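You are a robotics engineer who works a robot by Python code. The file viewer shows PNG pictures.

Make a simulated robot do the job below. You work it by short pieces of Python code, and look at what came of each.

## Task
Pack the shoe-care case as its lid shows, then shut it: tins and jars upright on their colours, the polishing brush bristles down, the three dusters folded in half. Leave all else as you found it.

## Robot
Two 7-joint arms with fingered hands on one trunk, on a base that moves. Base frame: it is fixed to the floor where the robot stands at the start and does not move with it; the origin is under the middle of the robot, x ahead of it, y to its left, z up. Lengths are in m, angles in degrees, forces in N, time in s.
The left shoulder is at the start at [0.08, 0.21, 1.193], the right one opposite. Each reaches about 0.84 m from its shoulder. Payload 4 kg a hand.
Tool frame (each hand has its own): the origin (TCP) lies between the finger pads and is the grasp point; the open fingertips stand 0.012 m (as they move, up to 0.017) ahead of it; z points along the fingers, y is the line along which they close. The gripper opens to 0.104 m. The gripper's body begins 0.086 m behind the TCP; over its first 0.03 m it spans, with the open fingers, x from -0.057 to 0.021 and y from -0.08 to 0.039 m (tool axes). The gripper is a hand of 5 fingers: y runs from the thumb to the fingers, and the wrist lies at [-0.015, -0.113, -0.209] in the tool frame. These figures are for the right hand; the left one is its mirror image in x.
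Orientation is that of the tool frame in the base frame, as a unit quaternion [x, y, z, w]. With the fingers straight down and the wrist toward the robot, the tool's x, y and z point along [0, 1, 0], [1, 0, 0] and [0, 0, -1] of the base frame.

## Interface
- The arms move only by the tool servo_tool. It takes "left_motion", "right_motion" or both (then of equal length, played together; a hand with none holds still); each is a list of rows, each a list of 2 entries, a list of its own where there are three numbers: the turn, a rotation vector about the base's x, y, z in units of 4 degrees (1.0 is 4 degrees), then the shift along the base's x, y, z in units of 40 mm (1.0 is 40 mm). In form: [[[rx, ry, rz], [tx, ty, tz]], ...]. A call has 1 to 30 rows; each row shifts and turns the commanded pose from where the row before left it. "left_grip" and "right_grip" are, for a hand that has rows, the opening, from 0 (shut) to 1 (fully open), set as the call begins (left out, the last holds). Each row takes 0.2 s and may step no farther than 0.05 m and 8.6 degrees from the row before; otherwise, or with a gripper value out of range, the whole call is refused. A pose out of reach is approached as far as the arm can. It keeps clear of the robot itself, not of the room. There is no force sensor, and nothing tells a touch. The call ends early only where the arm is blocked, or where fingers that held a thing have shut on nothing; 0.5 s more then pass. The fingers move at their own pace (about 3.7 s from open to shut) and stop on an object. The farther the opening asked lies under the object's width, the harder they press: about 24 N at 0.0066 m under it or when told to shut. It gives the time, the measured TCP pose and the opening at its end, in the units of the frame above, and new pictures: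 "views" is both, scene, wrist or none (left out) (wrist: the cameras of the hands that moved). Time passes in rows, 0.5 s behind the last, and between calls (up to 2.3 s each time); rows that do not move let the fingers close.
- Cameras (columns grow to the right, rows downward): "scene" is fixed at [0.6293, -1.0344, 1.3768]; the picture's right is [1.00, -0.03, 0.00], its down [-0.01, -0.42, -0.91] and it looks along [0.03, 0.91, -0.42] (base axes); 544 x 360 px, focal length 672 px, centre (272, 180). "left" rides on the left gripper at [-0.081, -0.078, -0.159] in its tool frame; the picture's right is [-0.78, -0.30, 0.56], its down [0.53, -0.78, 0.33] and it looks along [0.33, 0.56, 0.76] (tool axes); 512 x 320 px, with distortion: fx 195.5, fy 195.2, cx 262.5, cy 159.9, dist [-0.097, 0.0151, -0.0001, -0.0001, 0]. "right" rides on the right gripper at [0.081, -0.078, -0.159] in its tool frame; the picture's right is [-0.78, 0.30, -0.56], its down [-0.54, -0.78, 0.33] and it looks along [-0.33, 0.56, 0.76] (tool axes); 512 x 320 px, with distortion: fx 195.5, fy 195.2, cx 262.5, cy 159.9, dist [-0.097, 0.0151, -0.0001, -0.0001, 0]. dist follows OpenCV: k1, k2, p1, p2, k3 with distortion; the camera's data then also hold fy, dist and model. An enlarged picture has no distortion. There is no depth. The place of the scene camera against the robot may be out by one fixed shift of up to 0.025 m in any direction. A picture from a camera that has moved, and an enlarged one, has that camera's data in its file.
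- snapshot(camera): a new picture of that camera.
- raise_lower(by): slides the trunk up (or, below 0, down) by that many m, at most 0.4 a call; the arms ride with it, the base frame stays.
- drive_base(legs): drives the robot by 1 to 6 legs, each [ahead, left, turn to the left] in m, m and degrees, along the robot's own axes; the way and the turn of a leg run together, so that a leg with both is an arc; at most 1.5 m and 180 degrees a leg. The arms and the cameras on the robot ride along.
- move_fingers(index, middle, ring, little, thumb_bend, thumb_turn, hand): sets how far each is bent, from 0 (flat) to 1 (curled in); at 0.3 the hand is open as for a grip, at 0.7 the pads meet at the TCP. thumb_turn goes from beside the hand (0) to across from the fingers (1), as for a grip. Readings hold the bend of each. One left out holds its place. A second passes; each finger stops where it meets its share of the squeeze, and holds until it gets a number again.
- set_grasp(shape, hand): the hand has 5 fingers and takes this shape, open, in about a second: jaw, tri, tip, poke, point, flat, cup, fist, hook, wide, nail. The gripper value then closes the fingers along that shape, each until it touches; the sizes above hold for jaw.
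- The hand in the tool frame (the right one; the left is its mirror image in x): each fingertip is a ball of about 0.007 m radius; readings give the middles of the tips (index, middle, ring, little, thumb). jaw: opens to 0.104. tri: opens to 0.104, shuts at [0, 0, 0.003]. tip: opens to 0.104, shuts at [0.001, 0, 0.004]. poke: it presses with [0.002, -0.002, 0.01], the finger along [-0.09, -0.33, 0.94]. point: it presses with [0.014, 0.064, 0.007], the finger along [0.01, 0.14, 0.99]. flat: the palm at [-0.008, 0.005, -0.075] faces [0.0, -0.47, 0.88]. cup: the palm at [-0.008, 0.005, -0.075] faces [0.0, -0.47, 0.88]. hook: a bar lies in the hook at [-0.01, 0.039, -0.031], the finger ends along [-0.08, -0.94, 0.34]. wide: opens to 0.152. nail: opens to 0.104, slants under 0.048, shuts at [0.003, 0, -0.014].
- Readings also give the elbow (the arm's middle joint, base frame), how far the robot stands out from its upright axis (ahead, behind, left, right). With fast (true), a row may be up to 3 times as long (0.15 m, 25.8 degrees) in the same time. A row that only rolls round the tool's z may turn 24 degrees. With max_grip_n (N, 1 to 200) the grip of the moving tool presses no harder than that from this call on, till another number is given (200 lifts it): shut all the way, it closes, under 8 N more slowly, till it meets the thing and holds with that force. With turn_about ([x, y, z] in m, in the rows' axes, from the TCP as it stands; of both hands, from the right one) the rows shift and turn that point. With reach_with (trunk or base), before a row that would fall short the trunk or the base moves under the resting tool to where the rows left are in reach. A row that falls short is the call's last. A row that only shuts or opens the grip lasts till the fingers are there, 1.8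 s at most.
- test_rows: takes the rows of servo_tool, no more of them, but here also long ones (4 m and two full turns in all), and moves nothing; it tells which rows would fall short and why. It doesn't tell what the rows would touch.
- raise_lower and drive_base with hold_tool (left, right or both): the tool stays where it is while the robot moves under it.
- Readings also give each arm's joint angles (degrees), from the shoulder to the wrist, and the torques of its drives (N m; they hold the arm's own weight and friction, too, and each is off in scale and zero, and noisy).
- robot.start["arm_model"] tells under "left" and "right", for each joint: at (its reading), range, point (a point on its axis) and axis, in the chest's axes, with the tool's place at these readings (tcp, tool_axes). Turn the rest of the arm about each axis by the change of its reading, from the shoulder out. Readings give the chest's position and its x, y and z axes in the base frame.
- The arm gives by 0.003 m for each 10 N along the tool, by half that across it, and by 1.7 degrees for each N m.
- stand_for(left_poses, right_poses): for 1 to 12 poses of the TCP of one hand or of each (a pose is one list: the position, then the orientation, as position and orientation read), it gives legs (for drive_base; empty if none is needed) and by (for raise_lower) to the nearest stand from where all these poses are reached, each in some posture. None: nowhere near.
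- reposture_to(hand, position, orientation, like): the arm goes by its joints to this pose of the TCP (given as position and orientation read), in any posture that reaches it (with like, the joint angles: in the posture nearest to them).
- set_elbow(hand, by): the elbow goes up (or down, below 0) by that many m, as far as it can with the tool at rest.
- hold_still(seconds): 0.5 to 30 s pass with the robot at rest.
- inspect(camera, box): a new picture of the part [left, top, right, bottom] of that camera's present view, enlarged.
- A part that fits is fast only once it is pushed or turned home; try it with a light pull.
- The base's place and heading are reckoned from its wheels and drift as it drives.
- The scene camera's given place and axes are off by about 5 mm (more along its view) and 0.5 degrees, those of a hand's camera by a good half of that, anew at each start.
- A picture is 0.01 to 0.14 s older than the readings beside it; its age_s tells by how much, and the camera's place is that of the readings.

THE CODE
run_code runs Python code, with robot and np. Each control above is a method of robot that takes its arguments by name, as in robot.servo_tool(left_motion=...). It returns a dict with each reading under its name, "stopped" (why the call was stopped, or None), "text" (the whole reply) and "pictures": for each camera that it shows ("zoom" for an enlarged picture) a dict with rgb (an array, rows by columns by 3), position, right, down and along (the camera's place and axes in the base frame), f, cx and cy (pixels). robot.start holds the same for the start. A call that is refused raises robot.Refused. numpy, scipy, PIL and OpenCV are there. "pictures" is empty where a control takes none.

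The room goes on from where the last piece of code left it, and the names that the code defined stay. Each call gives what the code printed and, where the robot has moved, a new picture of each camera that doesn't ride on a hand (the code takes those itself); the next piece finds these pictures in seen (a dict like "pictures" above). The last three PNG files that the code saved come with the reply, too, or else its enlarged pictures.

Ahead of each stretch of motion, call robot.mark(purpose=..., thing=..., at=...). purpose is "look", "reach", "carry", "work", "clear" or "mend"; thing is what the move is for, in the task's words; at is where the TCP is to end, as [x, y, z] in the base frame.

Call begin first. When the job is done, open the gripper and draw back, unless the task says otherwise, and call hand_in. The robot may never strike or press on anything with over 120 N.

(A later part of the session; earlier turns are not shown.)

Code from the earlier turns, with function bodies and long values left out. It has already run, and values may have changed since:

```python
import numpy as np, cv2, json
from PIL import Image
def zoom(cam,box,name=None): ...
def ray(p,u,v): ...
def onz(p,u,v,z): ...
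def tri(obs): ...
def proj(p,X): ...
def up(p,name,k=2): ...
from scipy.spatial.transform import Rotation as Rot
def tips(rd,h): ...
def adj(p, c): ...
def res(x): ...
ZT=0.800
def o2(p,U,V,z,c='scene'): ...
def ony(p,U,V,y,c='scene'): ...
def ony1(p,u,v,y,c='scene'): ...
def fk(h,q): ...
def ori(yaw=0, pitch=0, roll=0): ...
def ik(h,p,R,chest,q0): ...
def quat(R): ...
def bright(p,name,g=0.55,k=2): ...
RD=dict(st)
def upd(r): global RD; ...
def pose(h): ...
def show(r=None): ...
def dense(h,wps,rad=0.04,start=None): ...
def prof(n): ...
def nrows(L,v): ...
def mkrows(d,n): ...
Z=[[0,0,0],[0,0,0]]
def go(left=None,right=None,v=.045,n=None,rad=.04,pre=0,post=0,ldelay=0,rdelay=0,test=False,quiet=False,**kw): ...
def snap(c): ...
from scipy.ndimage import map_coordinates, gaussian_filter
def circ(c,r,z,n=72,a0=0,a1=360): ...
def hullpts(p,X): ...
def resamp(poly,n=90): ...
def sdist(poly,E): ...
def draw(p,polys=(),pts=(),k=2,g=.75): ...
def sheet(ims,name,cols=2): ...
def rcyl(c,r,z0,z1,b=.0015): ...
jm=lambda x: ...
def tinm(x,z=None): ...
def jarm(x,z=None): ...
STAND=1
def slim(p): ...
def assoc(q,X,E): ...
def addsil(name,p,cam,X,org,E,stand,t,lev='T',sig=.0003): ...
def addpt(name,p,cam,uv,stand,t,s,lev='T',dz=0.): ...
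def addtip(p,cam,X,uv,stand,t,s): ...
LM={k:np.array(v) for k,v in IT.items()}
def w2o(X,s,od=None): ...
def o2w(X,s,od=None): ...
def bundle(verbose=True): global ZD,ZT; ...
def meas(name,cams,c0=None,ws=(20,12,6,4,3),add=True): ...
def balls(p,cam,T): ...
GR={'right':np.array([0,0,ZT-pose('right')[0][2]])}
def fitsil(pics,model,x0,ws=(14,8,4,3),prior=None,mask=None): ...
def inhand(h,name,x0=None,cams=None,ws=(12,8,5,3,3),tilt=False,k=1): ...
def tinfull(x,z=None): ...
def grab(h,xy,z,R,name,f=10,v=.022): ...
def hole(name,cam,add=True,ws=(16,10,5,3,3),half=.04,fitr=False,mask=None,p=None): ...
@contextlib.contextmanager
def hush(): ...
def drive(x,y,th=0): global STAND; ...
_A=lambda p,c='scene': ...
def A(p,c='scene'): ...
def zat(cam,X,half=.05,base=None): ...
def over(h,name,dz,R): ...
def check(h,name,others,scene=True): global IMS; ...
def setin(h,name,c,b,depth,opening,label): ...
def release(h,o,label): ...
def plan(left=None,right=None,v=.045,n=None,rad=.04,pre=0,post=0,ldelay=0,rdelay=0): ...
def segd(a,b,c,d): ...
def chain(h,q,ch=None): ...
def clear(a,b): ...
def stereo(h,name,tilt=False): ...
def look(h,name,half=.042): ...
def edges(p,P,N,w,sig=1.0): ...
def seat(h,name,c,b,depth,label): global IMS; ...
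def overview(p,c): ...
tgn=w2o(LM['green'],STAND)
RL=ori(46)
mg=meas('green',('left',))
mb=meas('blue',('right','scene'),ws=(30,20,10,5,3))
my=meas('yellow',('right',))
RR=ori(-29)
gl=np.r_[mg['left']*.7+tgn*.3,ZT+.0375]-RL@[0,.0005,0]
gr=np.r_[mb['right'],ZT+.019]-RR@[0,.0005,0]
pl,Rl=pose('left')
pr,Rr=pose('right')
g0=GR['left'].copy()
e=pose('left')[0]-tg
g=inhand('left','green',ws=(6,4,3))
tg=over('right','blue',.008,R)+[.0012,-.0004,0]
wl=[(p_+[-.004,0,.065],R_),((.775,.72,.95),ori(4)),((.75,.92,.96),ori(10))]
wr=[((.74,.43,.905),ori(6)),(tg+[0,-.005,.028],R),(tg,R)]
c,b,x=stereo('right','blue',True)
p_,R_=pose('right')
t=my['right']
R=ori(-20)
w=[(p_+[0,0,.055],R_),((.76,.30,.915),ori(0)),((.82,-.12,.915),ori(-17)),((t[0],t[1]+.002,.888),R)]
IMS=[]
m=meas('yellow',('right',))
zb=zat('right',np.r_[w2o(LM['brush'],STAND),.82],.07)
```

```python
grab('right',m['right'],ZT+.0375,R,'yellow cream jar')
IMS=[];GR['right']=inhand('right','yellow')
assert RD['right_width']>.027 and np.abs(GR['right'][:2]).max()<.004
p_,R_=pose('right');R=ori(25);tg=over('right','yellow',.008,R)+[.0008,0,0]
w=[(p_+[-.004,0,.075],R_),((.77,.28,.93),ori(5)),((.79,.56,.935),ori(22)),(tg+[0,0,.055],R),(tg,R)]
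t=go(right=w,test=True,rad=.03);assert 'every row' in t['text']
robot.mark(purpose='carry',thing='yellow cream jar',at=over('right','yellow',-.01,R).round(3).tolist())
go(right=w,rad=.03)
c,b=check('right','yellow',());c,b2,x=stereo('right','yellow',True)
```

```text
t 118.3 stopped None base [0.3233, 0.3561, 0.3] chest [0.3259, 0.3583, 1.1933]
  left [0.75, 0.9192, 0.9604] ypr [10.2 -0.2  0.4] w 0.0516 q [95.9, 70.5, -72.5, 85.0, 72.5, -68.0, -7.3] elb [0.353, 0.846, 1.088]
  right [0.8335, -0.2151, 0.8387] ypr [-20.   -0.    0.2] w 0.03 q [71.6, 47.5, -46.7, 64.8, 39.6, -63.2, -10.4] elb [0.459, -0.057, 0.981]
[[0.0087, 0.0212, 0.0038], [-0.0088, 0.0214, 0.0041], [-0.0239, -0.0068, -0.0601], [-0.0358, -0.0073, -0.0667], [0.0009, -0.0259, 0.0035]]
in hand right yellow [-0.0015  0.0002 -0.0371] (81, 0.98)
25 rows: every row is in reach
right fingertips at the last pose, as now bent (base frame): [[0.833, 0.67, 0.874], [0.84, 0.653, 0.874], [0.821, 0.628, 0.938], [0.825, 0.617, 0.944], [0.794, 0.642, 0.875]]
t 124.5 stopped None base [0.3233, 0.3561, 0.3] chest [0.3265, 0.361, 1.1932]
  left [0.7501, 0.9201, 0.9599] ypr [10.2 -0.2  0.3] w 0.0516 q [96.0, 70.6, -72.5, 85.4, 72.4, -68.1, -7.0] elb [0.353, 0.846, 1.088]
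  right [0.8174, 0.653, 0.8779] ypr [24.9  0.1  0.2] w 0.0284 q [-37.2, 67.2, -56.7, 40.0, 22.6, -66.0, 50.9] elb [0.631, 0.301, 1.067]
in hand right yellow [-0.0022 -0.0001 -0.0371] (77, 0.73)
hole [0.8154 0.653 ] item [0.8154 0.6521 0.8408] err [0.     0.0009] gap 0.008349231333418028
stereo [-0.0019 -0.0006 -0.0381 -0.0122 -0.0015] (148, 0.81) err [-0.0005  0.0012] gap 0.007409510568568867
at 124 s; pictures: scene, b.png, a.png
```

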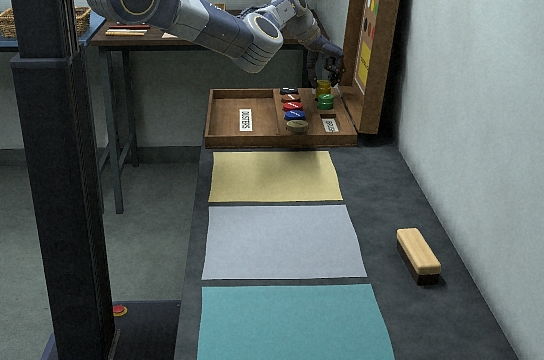

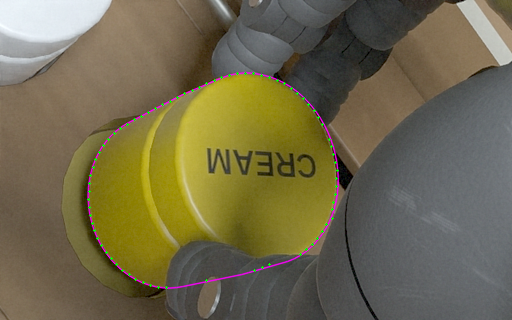

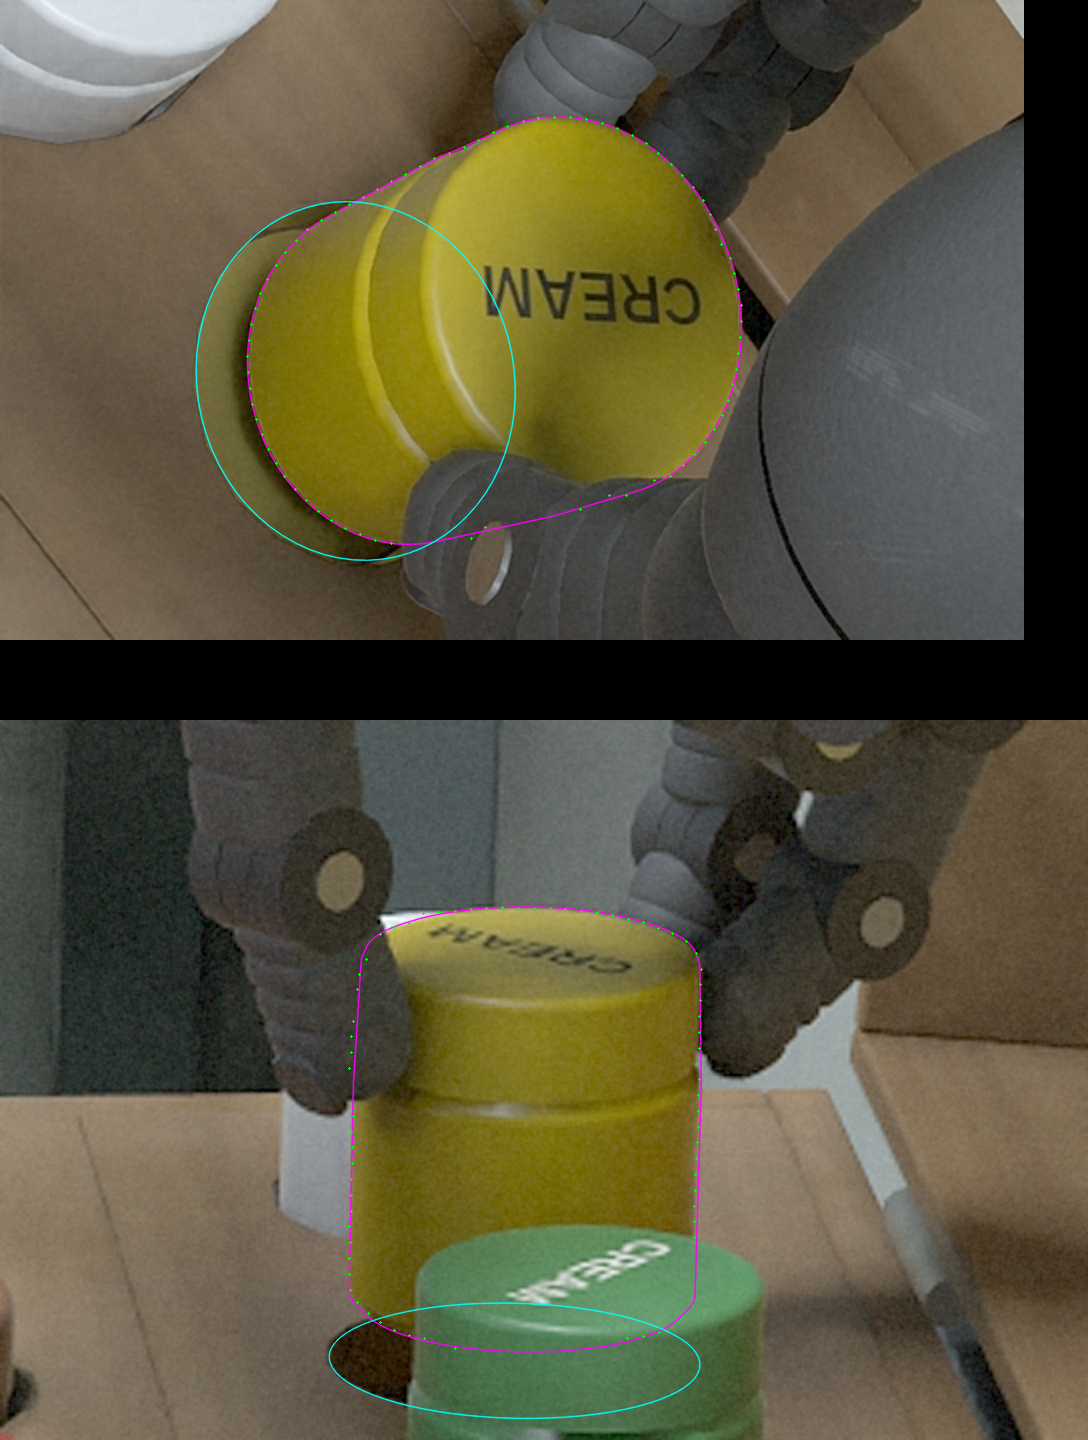

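```python
b=b2.copy();b[1]+=.0003
g0=GR['right'].copy();tg=setin('right','yellow',c,b,.0105,None,'yellow cream jar');e=pose('right')[0]-tg
IMS=[];g=inhand('right','yellow',ws=(6,4,3));print(e,g-g0);sheet(IMS,'c')
assert np.abs(e).max()<.0015 and np.abs(g-g0).max()<.0012
release('right',.5,'yellow cream jar')
def rbox(L,W,z0,z1,r):
    out=[]
    for sx in(-1,1):
        for sy in(-1,1):
            for a in np.radians(np.linspace(0,90,5)):
                for e in np.radians(np.linspace(0,90,4)):
                    for z,sg in((z0+r,-1),(z1-r,1)):
                        out.append([sx*(W/2-r+r*np.cos(a)*np.cos(e)),sy*(L/2-r+r*np.sin(a)*np.cos(e)),z+sg*r*np.sin(e)])
    return np.array(out)
def place(X,x,y,z,a):return X@Rot.from_euler('z',a).as_matrix().T+[x,y,z]
zs=zat('sceneo',np.r_[w2o(LM['brush'],STAND),.82],.045)
bm=lambda x:place(rbox(x[3],x[4],x[5],x[6],.004),x[0],x[1],ZT,x[2])
c0=w2o(LM['brush'],STAND)
x,Es,q=fitsil([zb,zs],bm,[c0[0],c0[1],.065,.12,.037,.02,.034],(25,15,8,4,3),prior=[.01,.01,.05,.005,.003,.003,.003]);print(x,q);BR=x
sheet([draw(p,[hullpts(qq,bm(x))],[E]) for p,(qq,E) in zip((zb,zs),Es)],'a',1)
def rect(x,z):return place(np.array([[sx*x[4]/2,sy*x[3]/2,0] for sx,sy in((-1,-1),(1,-1),(1,1),(-1,1))]),x[0],x[1],z,x[2])
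zs2=zat('sceneo',np.r_[w2o(np.array([.82,.484]),STAND),ZD],.03)
c1=w2o(np.array([.8205,.486]),STAND)
x,Es,q=fitsil([zs2],lambda x:rect(x,ZD),[c1[0],c1[1],.008,.1235,.04],(25,15,8,4,3),prior=[.01,.01,.02,.005,.003]);print(x,q);SL=x
sheet([draw(zs2,[hullpts(Es[0][0],rect(x,ZD))],[Es[0][1]])],'b')
```

```text
t 125.7 stopped None base [0.3233, 0.3561, 0.3] chest [0.3264, 0.361, 1.1932]
  left [0.7501, 0.9201, 0.9599] ypr [10.2 -0.2  0.3] w 0.0516 q [96.0, 70.6, -72.5, 85.4, 72.4, -68.1, -7.0] elb [0.353, 0.846, 1.088]
  right [0.8174, 0.6539, 0.8603] ypr [24.9  0.1  0.2] w 0.028 q [-38.1, 66.1, -56.7, 37.9, 21.8, -63.6, 51.3] elb [0.627, 0.303, 1.062]
in hand right yellow [-0.0028  0.0002 -0.0371] (59, 0.76)
[0.0005 0.     0.0003] [-0.0005  0.0003 -0.    ]
opened 0.052 127.2
[ 0.89   -0.1132  0.0794  0.1202  0.0364  0.018   0.0354] (166, 0.96)
[0.8181 0.4796 0.0136 0.1236 0.0396] (88, 0.99)
at 127 s; pictures: scene, c.png, a.png, b.png
```

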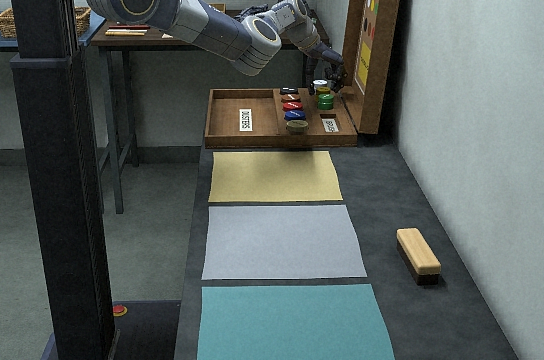

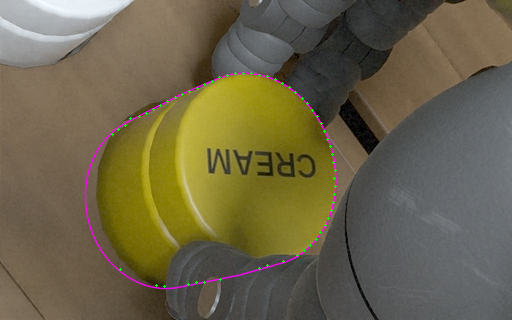

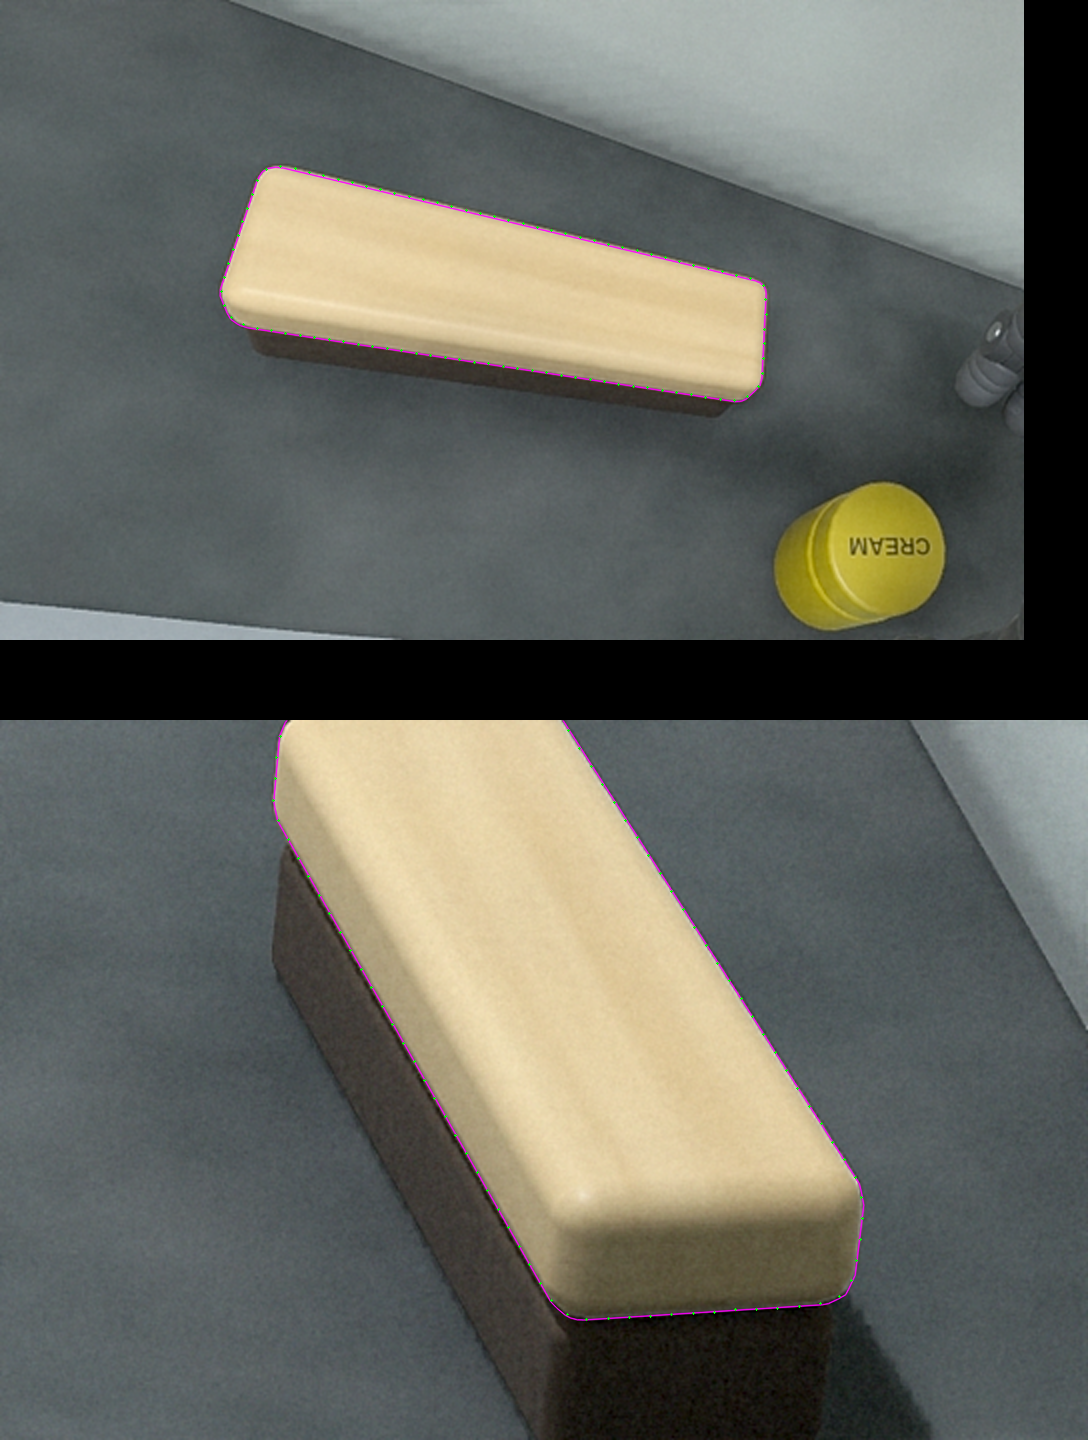

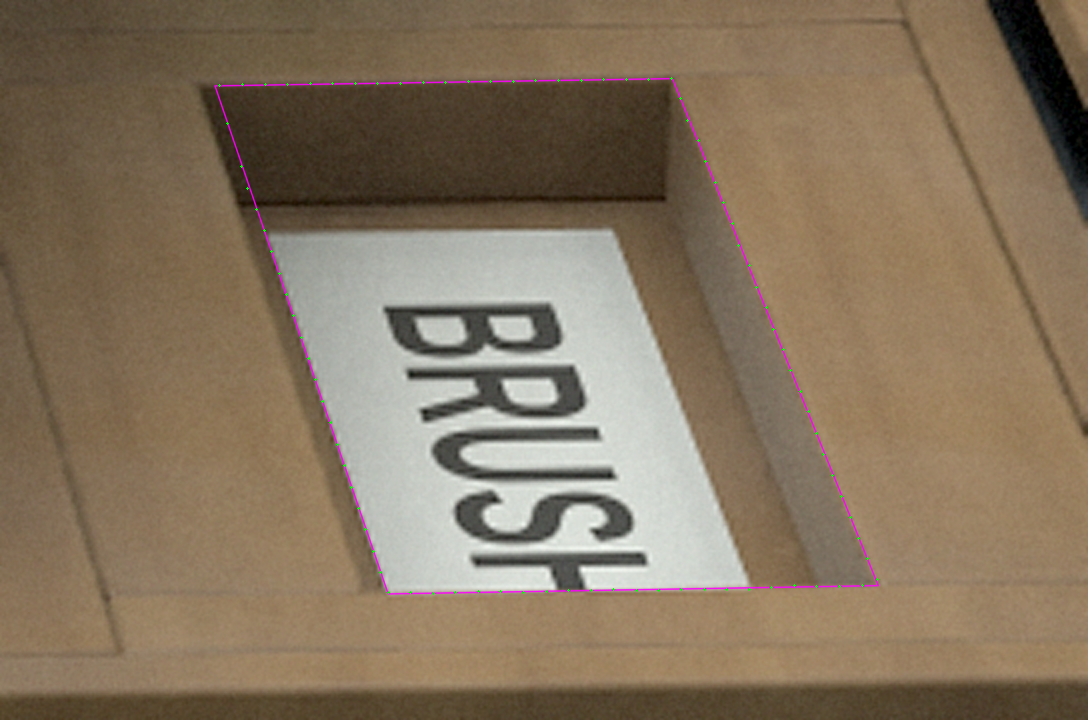

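```python
q=A(zs2,'sceneo');K=np.array([onz(q,u/2,v/2,ZD) for u,v in((200,87),(672,78),(878,585),(362,594))]);print(K)
SC=K.mean(0);dv=(K[0]+K[1]-K[2]-K[3]);SA=np.arctan2(-dv[0],dv[1]);print(SC,np.degrees(SA))
p_,R_=pose('right');R=ori(np.degrees(BR[2]));t=BR[:2]
w=[(p_+[-.003,0,.065],R_),((.785,.52,.93),ori(18)),((.80,.28,.925),ori(10)),((.875,-.05,.90),R),((t[0],t[1],.875),R)]
tt=go(right=w,test=True);assert 'every row' in tt['text']
robot.mark(purpose='reach',thing='polishing brush',at=[t[0],t[1],.833])
go(right=w)
zb2=zat('right',np.r_[t,.82],.06)
bm3=lambda x:place(rbox(.1202,.0364,.018,.0354,.004),x[0],x[1],ZT,x[2])
x,Es,q=fitsil([zb2],bm3,BR[:3],(12,8,4,3));print(x,q)
sheet([draw(zb2,[hullpts(Es[0][0],bm3(x))],[Es[0][1]]),draw(zat('scene',np.r_[LM['h_red']+[.04,0],ZD],.075))],'a',1)
```

```text
[[0.7961 0.5409 0.8324]
 [0.837  0.5418 0.8324]
 [0.8387 0.4182 0.8324]
 [0.797  0.4176 0.8324]]
[0.8172 0.4796 0.8324] 0.6042162384031449
22 rows: every row is in reach
right fingertips at the last pose, as now bent (base frame): [[0.922, -0.101, 0.87], [0.923, -0.119, 0.87], [0.885, -0.138, 0.932], [0.884, -0.149, 0.937], [0.856, -0.115, 0.871]]
t 132.8 stopped None base [0.3233, 0.3561, 0.3] chest [0.3262, 0.3584, 1.1931]
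  left [0.75, 0.9193, 0.9603] ypr [10.2 -0.2  0.4] w 0.0516 q [95.9, 70.5, -72.5, 85.0, 72.5, -68.0, -7.3] elb [0.353, 0.846, 1.088]
  right [0.8893, -0.1126, 0.8742] ypr [ 4.6 -0.4 -0.1] w 0.0516 q [62.6, 52.3, -48.3, 66.2, 51.3, -69.4, -23.0] elb [0.498, -0.061, 0.999]
[ 0.8917 -0.1124  0.0285] (18, 0.83)
at 133 s; pictures: scene, a.png
```

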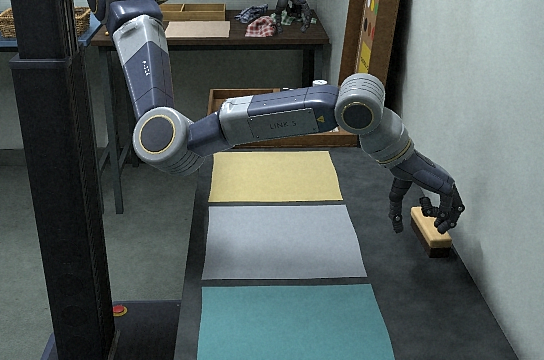

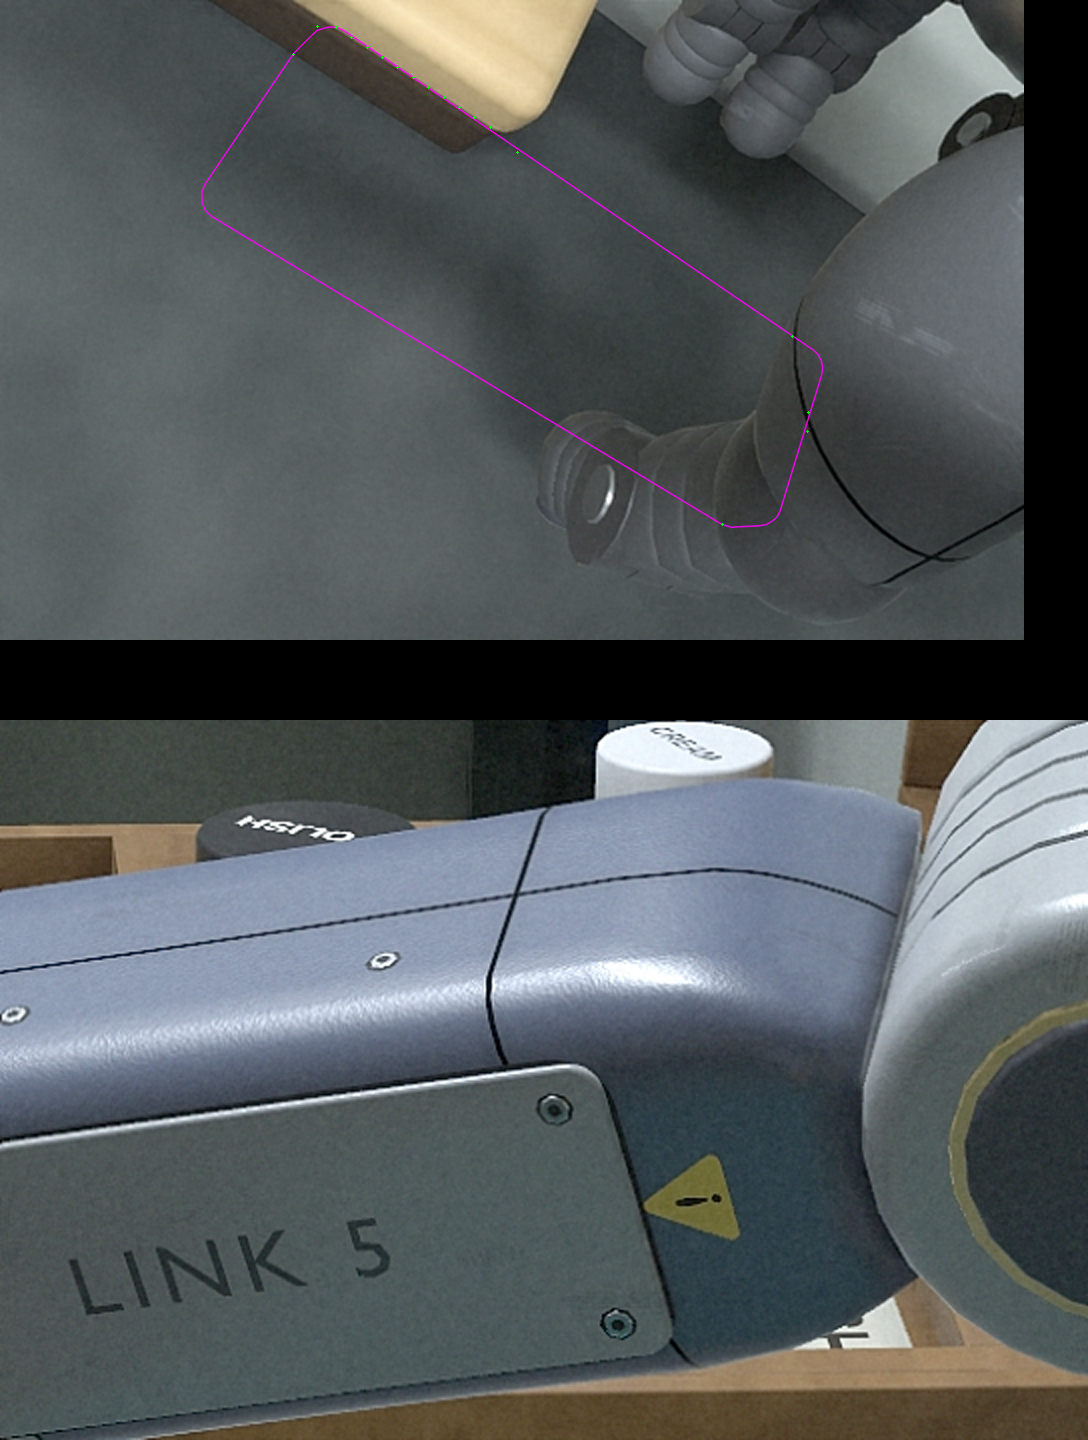

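```python
print(RD['text'][-600:])
p=snap('right');up(p,'b')
c0=np.array([.925,-.05])
zb2=zat('right',np.r_[c0,.82],.07);zs=zat('sceneo',np.r_[c0,.82],.06)
sheet([draw(zb2),draw(zs)],'a',1)
```

```text
.0047], [-0.0095, 0.0345, 0.0046], [-0.0251, -0.0071, -0.0554], [-0.036, -0.0088, -0.0621], [0.0001, -0.0349, 0.0026]]
right_joint angles: [62.6, 52.3, -48.3, 66.2, 51.3, -69.4, -23.0]
right_joint torques: [0.25, 16.12, 3.64, 3.74, 0.28, 0.63, -0.08]
right_elbow: [0.498, -0.061, 0.999]
right joints allow a turn about the tool's z of: [140.0, -60.0]
trunk travel left (down, up): [-0.568, 0.272]
robot x, y, heading: [0.3233, 0.3561, 0.3]
stands out: [0.63, 0.27, 0.62, 0.54]
chest position: [0.3262, 0.3584, 1.1931]
chest axes: [[1.0, 0.0054, -0.002], [-0.0054, 1.0, -0.0003], [0.002, 0.0003, 1.0]]
at 133 s; pictures: b.png, a.png
```

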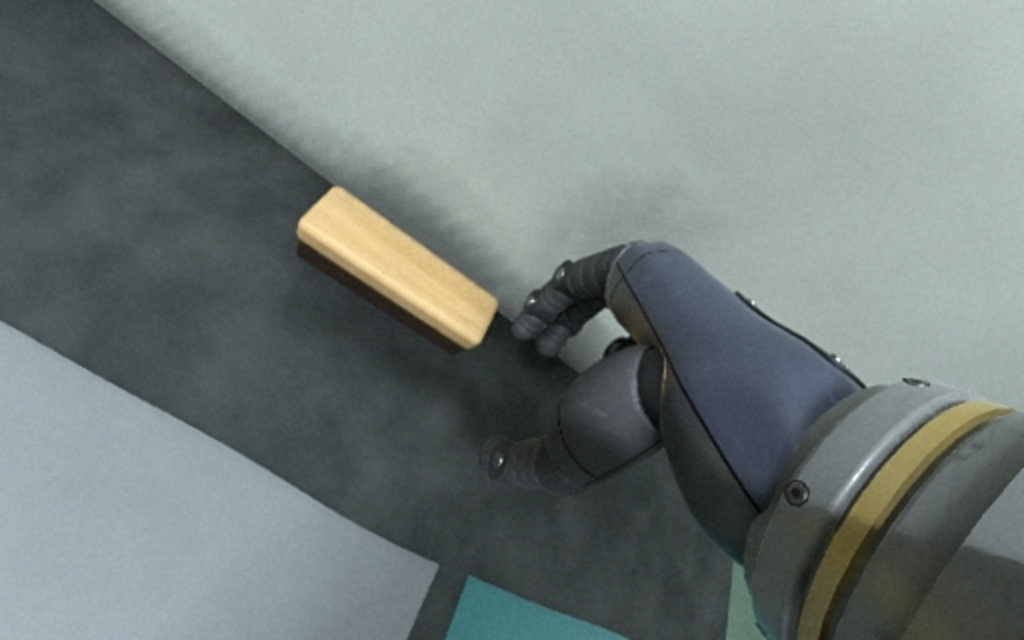

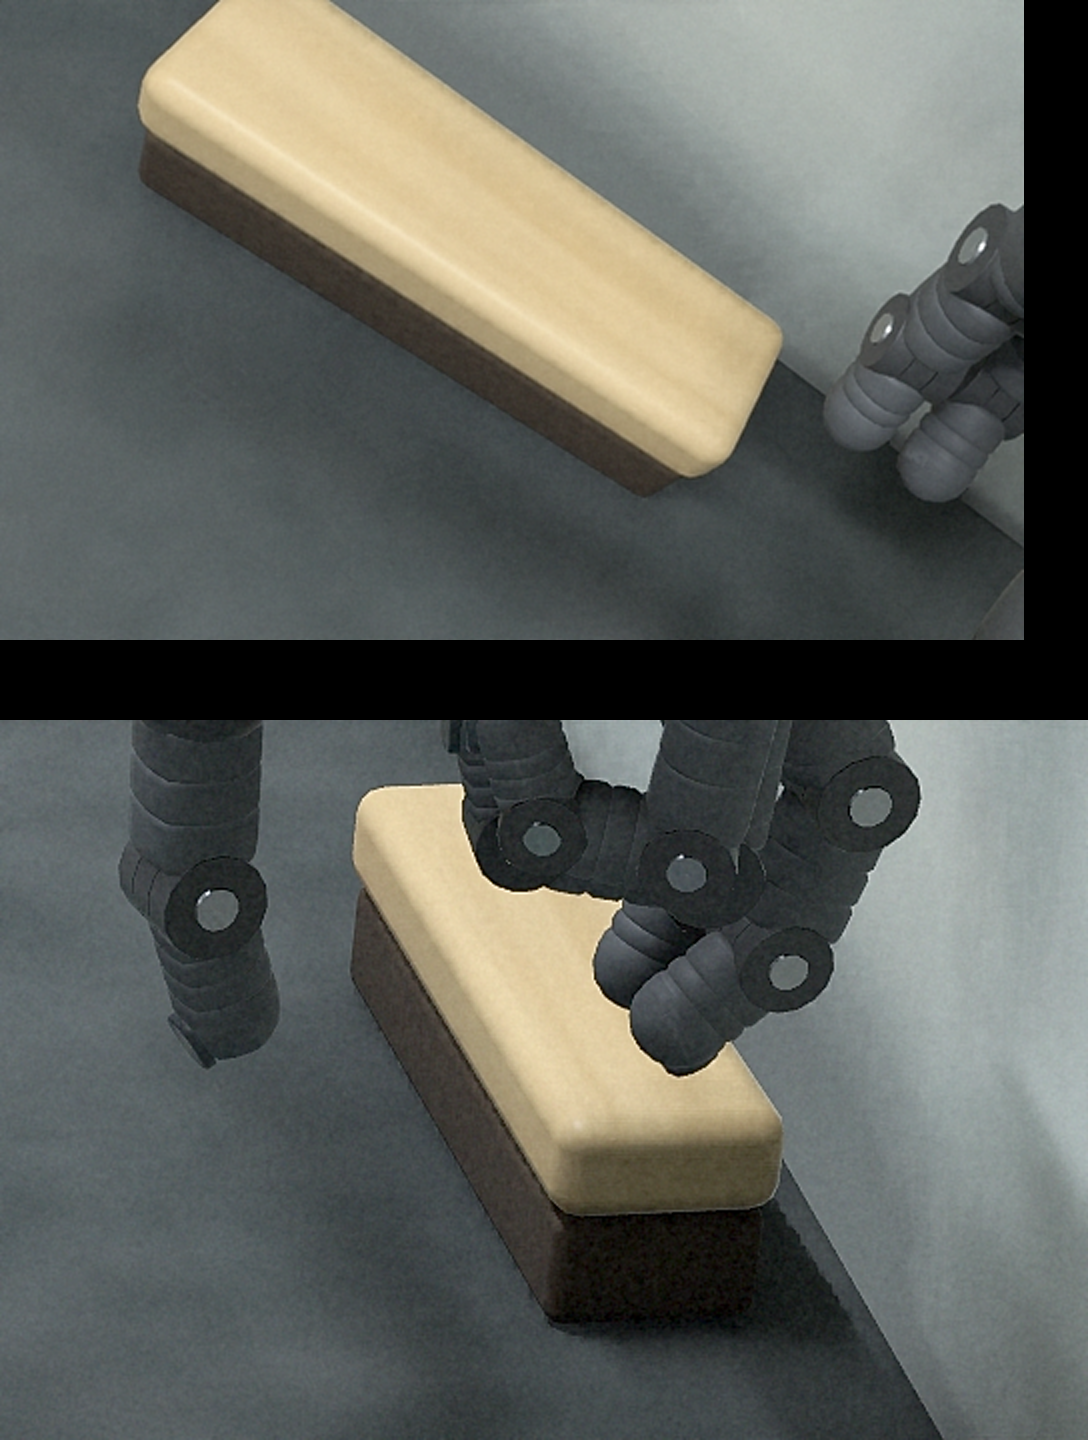

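```python
q=A(zb2,'right');K=np.array([onz(q,u/2,v/2,ZT+.033) for u,v in((143,88),(783,335),(712,445))]);print(K)
c0=(K[0]+K[1])/2
x,Es,qq=fitsil([zb2,zs],bm3,[c0[0],c0[1],.05],(25,15,8,4,3));print(x,qq);BR=x
sheet([draw(p,[hullpts(e[0],bm3(x))],[e[1]],k=1) for p,e in zip((zb2,zs),Es)],'a',2)
pr=A(p,'right');print('wall',[onz(pr,u/2,v/2,ZT-.001) for u,v in((97,0),(325,181),(575,370))], onz(A(zs,'sceneo'),943/2,720/2,ZT-.001))
print(proj(A(zs,'sceneo'),tips(RD,'right'))*2)
p_,R_=pose('right')
for nm,U,V,xo in(('mid tip',678,1022-720,-.0095),('mid DIP',786,970-720,-.017),('mid PIP',871,803-720,-.019),('thumb IP',217,909-720,-.011)):
    o,d=ray(A(zs,'sceneo'),U/2,V/2);o2_=R_.T@(o-p_);d2=R_.T@d;X=o2_+d2*(xo-o2_[0])/d2[0];print(nm,X)
```

```text
[[ 0.9093  0.0232  0.8346]
 [ 0.9506 -0.092   0.8346]
 [ 0.9188 -0.0904  0.8346]]
[ 0.9307 -0.034   0.0509] (159, 0.8)
wall [array([0.9677, 0.2125, 0.8006]), array([0.9661, 0.0437, 0.8006]), array([ 0.9701, -0.1855,  0.8006])] [ 0.9688 -0.1285  0.8006]
[[639.2037 245.5587]
 [688.4889 303.0459]
 [494.2095   4.6313]
 [511.8372  -2.9172]
 [222.6102 283.4184]]
mid tip [-0.0095  0.0328  0.0043]
mid DIP [-0.017   0.0454 -0.0079]
mid PIP [-0.019   0.0541 -0.0364]
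thumb IP [-0.011  -0.041  -0.0197]
at 133 s; pictures: a.png
```

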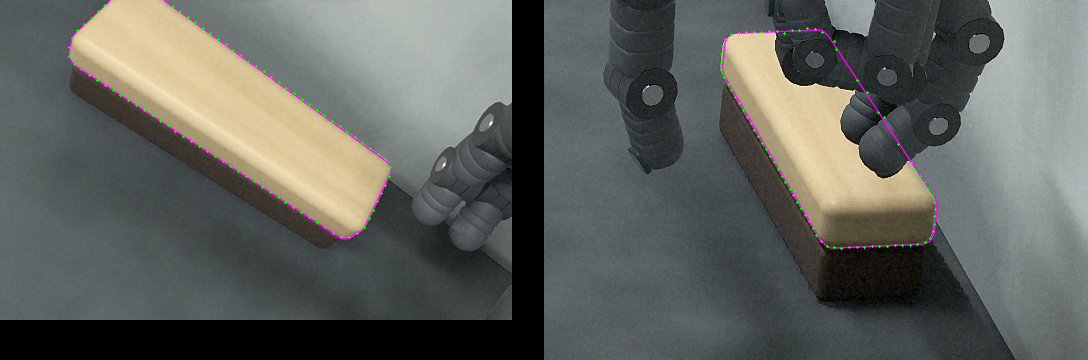

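```python
pl_=snap('left');bright(pl_,'a',.6)
zt=zoom('left',[330,20,490,200]);bright(zt,'b',.5)
zw=zoom('scene',[300,0,420,100]);bright(zw,'c',.6)
```

```text
at 133 s; pictures: a.png, b.png, c.png
```

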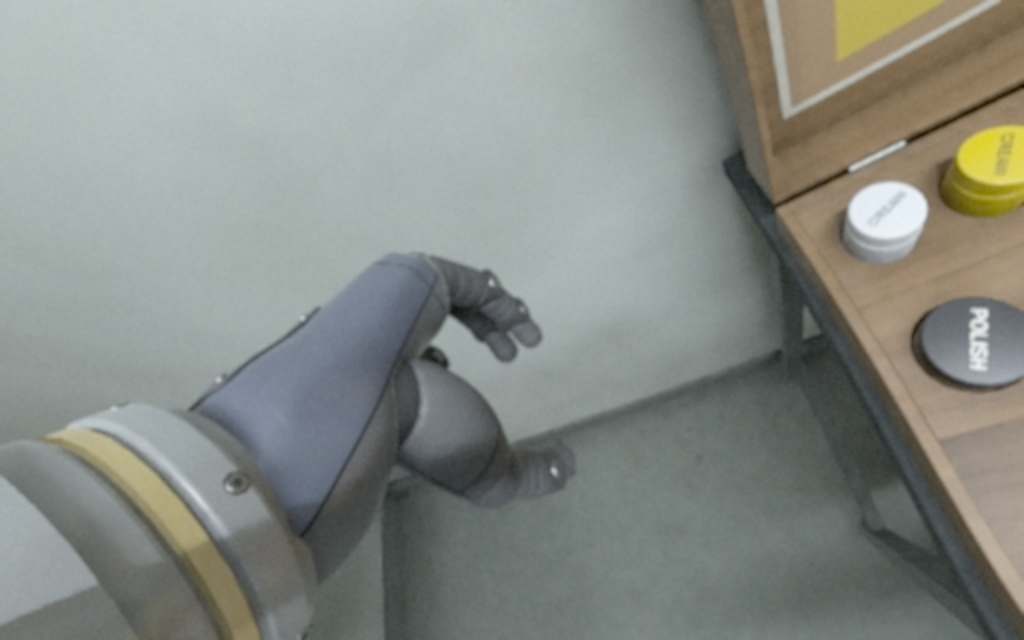

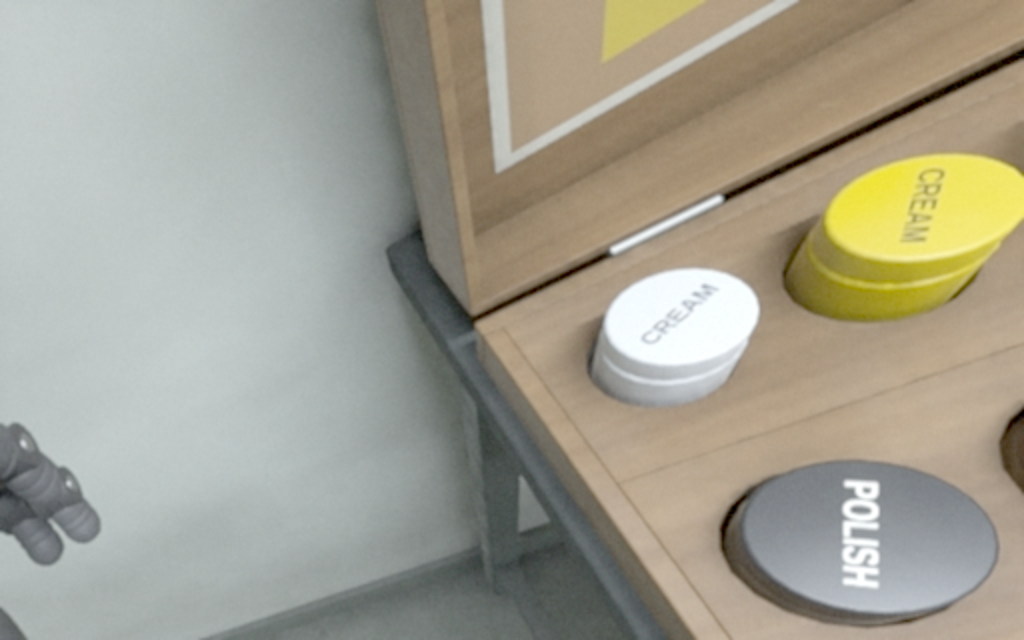

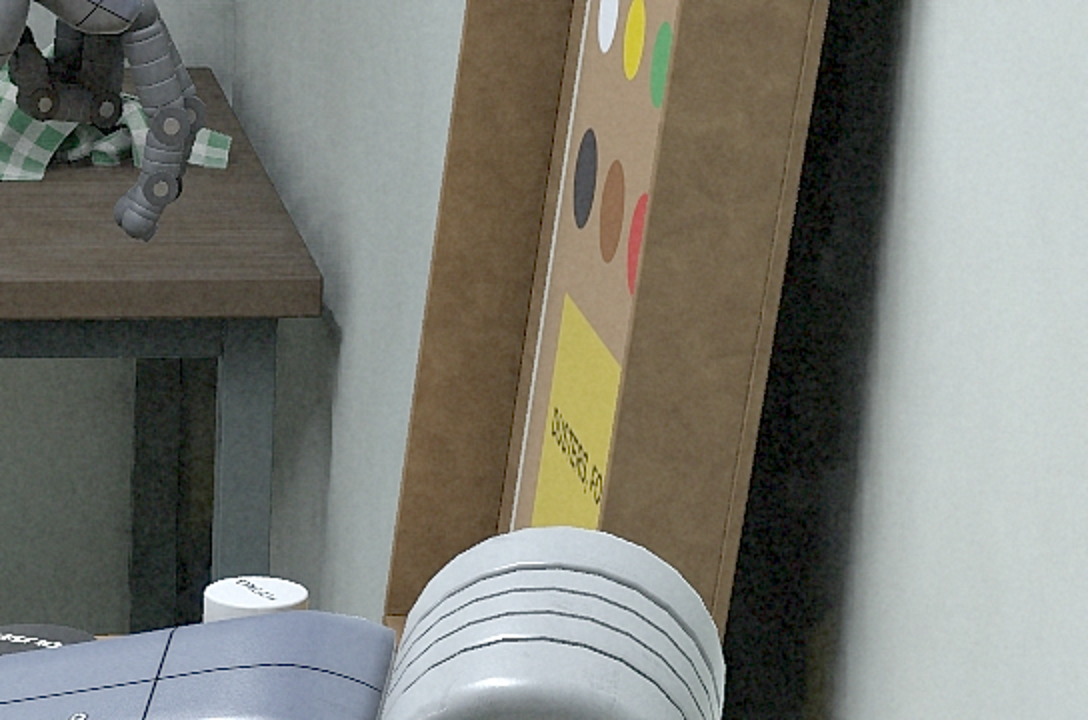

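```python
zk=zoom('left',[345,160,425,210]);a=zk['rgb'].astype(float);a=gaussian_filter(a,(1,1,0));lo,hi=np.percentile(a,1),np.percentile(a,99)
Image.fromarray(np.clip((a-lo)/(hi-lo)*255,0,255).astype(np.uint8)).resize((1024,640),Image.BICUBIC).save('a.png')
print('table corner',onz(A(zt,'left'),387/2,250/2,.8006),onz(A(zt,'left'),420/2,229/2,.8006))
```

```text
table corner [0.9567 0.7673 0.8006] [0.9585 0.7482 0.8006]
at 133 s; pictures: a.png
```

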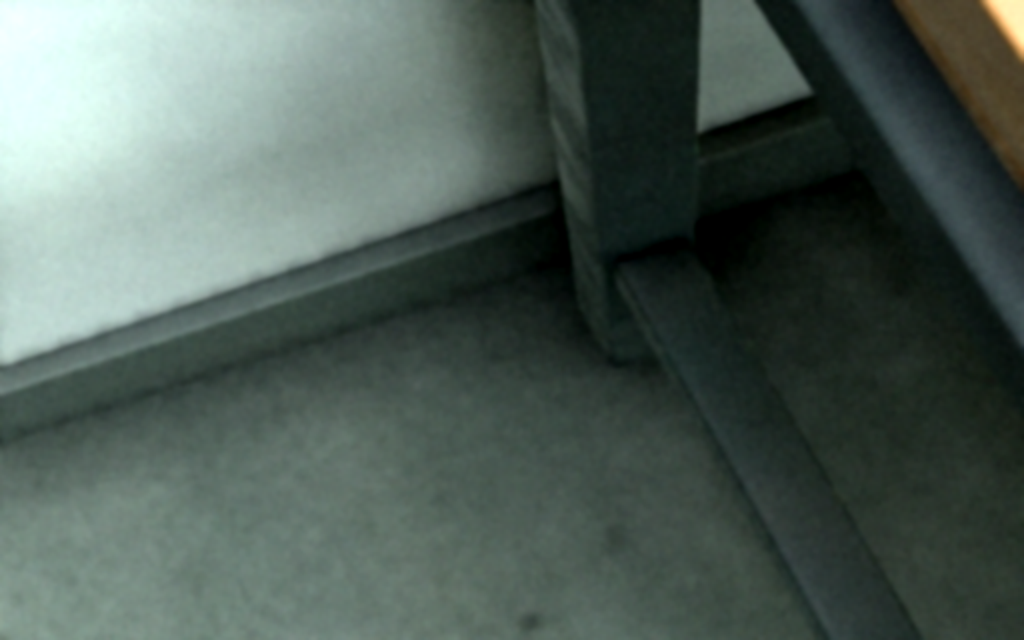

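```python
q=A(zk,'left')
for (u0,v0),(u1,v1),(u2,v2) in(((10,441),(10,394),(10,364)),((400,311),(400,259),(400,234))):
    b0=onz(q,u0/2,v0/2,0);o,d=ray(q,u1/2,v1/2);t1=o+d*(b0[0]-o[0])/d[0];w_=onz(q,u2/2,v2/2,t1[2]);print(b0,t1,w_)
print('leg',onz(q,612/2,362/2,0))
```

```text
[0.9523 0.987  0.    ] [0.9523 0.9675 0.0838] [0.9651 0.9629 0.0838]
[0.9567 0.8111 0.    ] [0.9567 0.8035 0.0848] [0.9665 0.7993 0.0848]
leg [0.9103 0.7471 0.    ]
at 133 s; pictures: none, as the robot has not moved
```

```python
yw=np.degrees(BR[2]);R=ori(yw,7);n_=np.array([np.cos(BR[2]),np.sin(BR[2]),0])
tipm=np.r_[BR[:2],.830]+n_*(.0182+.007+.0028);tg=tipm-R@[0,.0588,.0035];print(tg)
robot.mark(purpose='reach',thing='polishing brush',at=tg.round(3).tolist())
go(right=[(tg+[-.004,-.02,.042],R),(tg+[0,0,.027],R)],n=9,right_grip=1.0)
print(tips(RD,'right'))
zb2=zat('right',np.r_[BR[:2],.83],.07);zs=zat('sceneo',np.r_[BR[:2],.85],.06)
x,Es,qq=fitsil([zb2,zs],bm3,BR,(8,4,3));print(x,qq)
sheet([draw(p,[hullpts(e[0],bm3(x))]+balls(p,p['cam'],tips(RD,'right')[[0,1]])) for p,e in zip((zb2,zs),Es)],'a',1)
```

```text
[ 0.9    -0.0355  0.8263]
t 135.0 stopped None base [0.3233, 0.3561, 0.3] chest [0.3261, 0.3587, 1.1929]
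  left [0.75, 0.9195, 0.9602] ypr [10.2 -0.2  0.3] w 0.0516 q [95.9, 70.6, -72.5, 85.0, 72.5, -68.0, -7.3] elb [0.353, 0.846, 1.088]
  right [0.9008, -0.0347, 0.8534] ypr [ 3.   7.1 -0.1] w 0.0976 q [62.6, 40.3, -52.0, 79.3, 41.3, -61.2, -13.4] elb [0.477, -0.022, 0.956]
[[ 0.957  -0.0223  0.8563]
 [ 0.9609 -0.0411  0.8564]
 [ 0.8883 -0.0604  0.9076]
 [ 0.8863 -0.0714  0.914 ]
 [ 0.843  -0.0376  0.8445]]
[ 0.9304 -0.0343  0.0513] (165, 0.81)
at 136 s; pictures: scene, a.png
```

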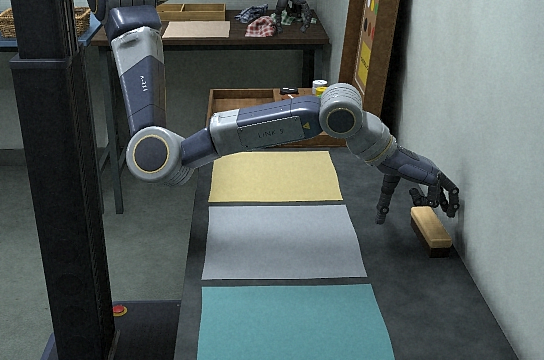

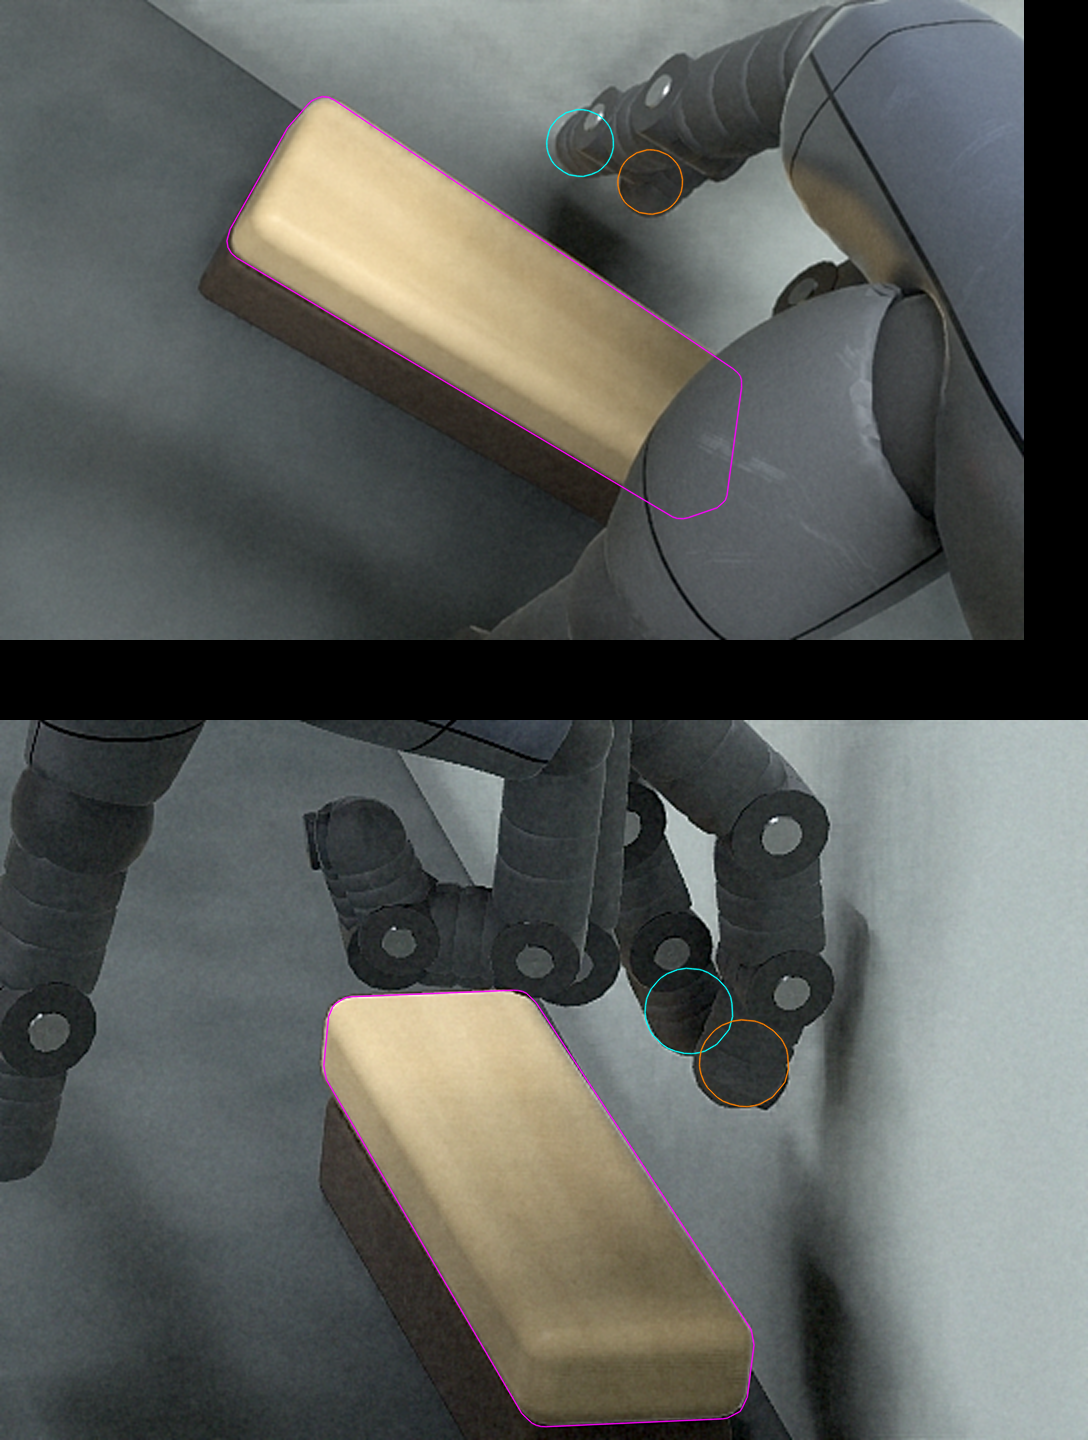

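```python
p_,R_=pose('right')
go(right=[(p_+[-.0003,0,-.0265],R_)],v=.012)
print(tips(RD,'right')[[0,1,4]])
p_,R_=pose('right')
go(right=[(np.r_[p_[:2]+[-.002,0],.8325],ori(yw,0))],n=11,post=3,right_grip=0,max_grip_n=10)
print(RD['right_fingertips'])
p_,R_=pose('right')
zb2=zat('right',p_,.07);zs=zat('sceneo',p_,.06)
x,Es,qq=fitsil([zb2,zs],bm3,[p_[0],p_[1],BR[2]],(20,12,8,4,3));print(x,qq)
sheet([draw(p,[hullpts(e[0],bm3(x))]) for p,e in zip((zb2,zs),Es)],'a',1)
```

```text
t 138.6 stopped None base [0.3234, 0.3561, 0.3] chest [0.326, 0.3588, 1.1938]
  left [0.7499, 0.9197, 0.9602] ypr [10.2 -0.2  0.4] w 0.0516 q [95.9, 70.5, -72.5, 85.0, 72.5, -67.9, -7.3] elb [0.353, 0.846, 1.088]
  right [0.9004, -0.0355, 0.8277] ypr [ 3.   7.3 -0. ] w 0.0976 q [63.3, 38.4, -53.7, 76.7, 41.4, -57.1, -15.4] elb [0.471, -0.017, 0.951]
[[ 0.9581 -0.0233  0.8313]
 [ 0.9605 -0.0419  0.8309]
 [ 0.8427 -0.0384  0.8186]]
t 142.0 stopped None base [0.3233, 0.3561, 0.3] chest [0.3262, 0.3586, 1.1937]
  left [0.75, 0.9195, 0.9603] ypr [10.2 -0.2  0.4] w 0.0516 q [95.9, 70.5, -72.5, 85.0, 72.5, -67.9, -7.3] elb [0.353, 0.845, 1.088]
  right [0.898, -0.0352, 0.8308] ypr [ 2.9 -0.   0. ] w 0.046 q [59.5, 43.5, -53.5, 73.6, 41.2, -64.3, -11.2] elb [0.493, -0.03, 0.968]
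[[0.0073, 0.0389, 0.0048], [-0.0093, 0.0364, 0.0039], [-0.0246, -0.006, -0.0649], [-0.0372, -0.0056, -0.0704], [0.0012, -0.012, 0.0007]]
[ 0.8994 -0.0349  0.0552] (73, 0.64)
at 142 s; pictures: scene, a.png
```

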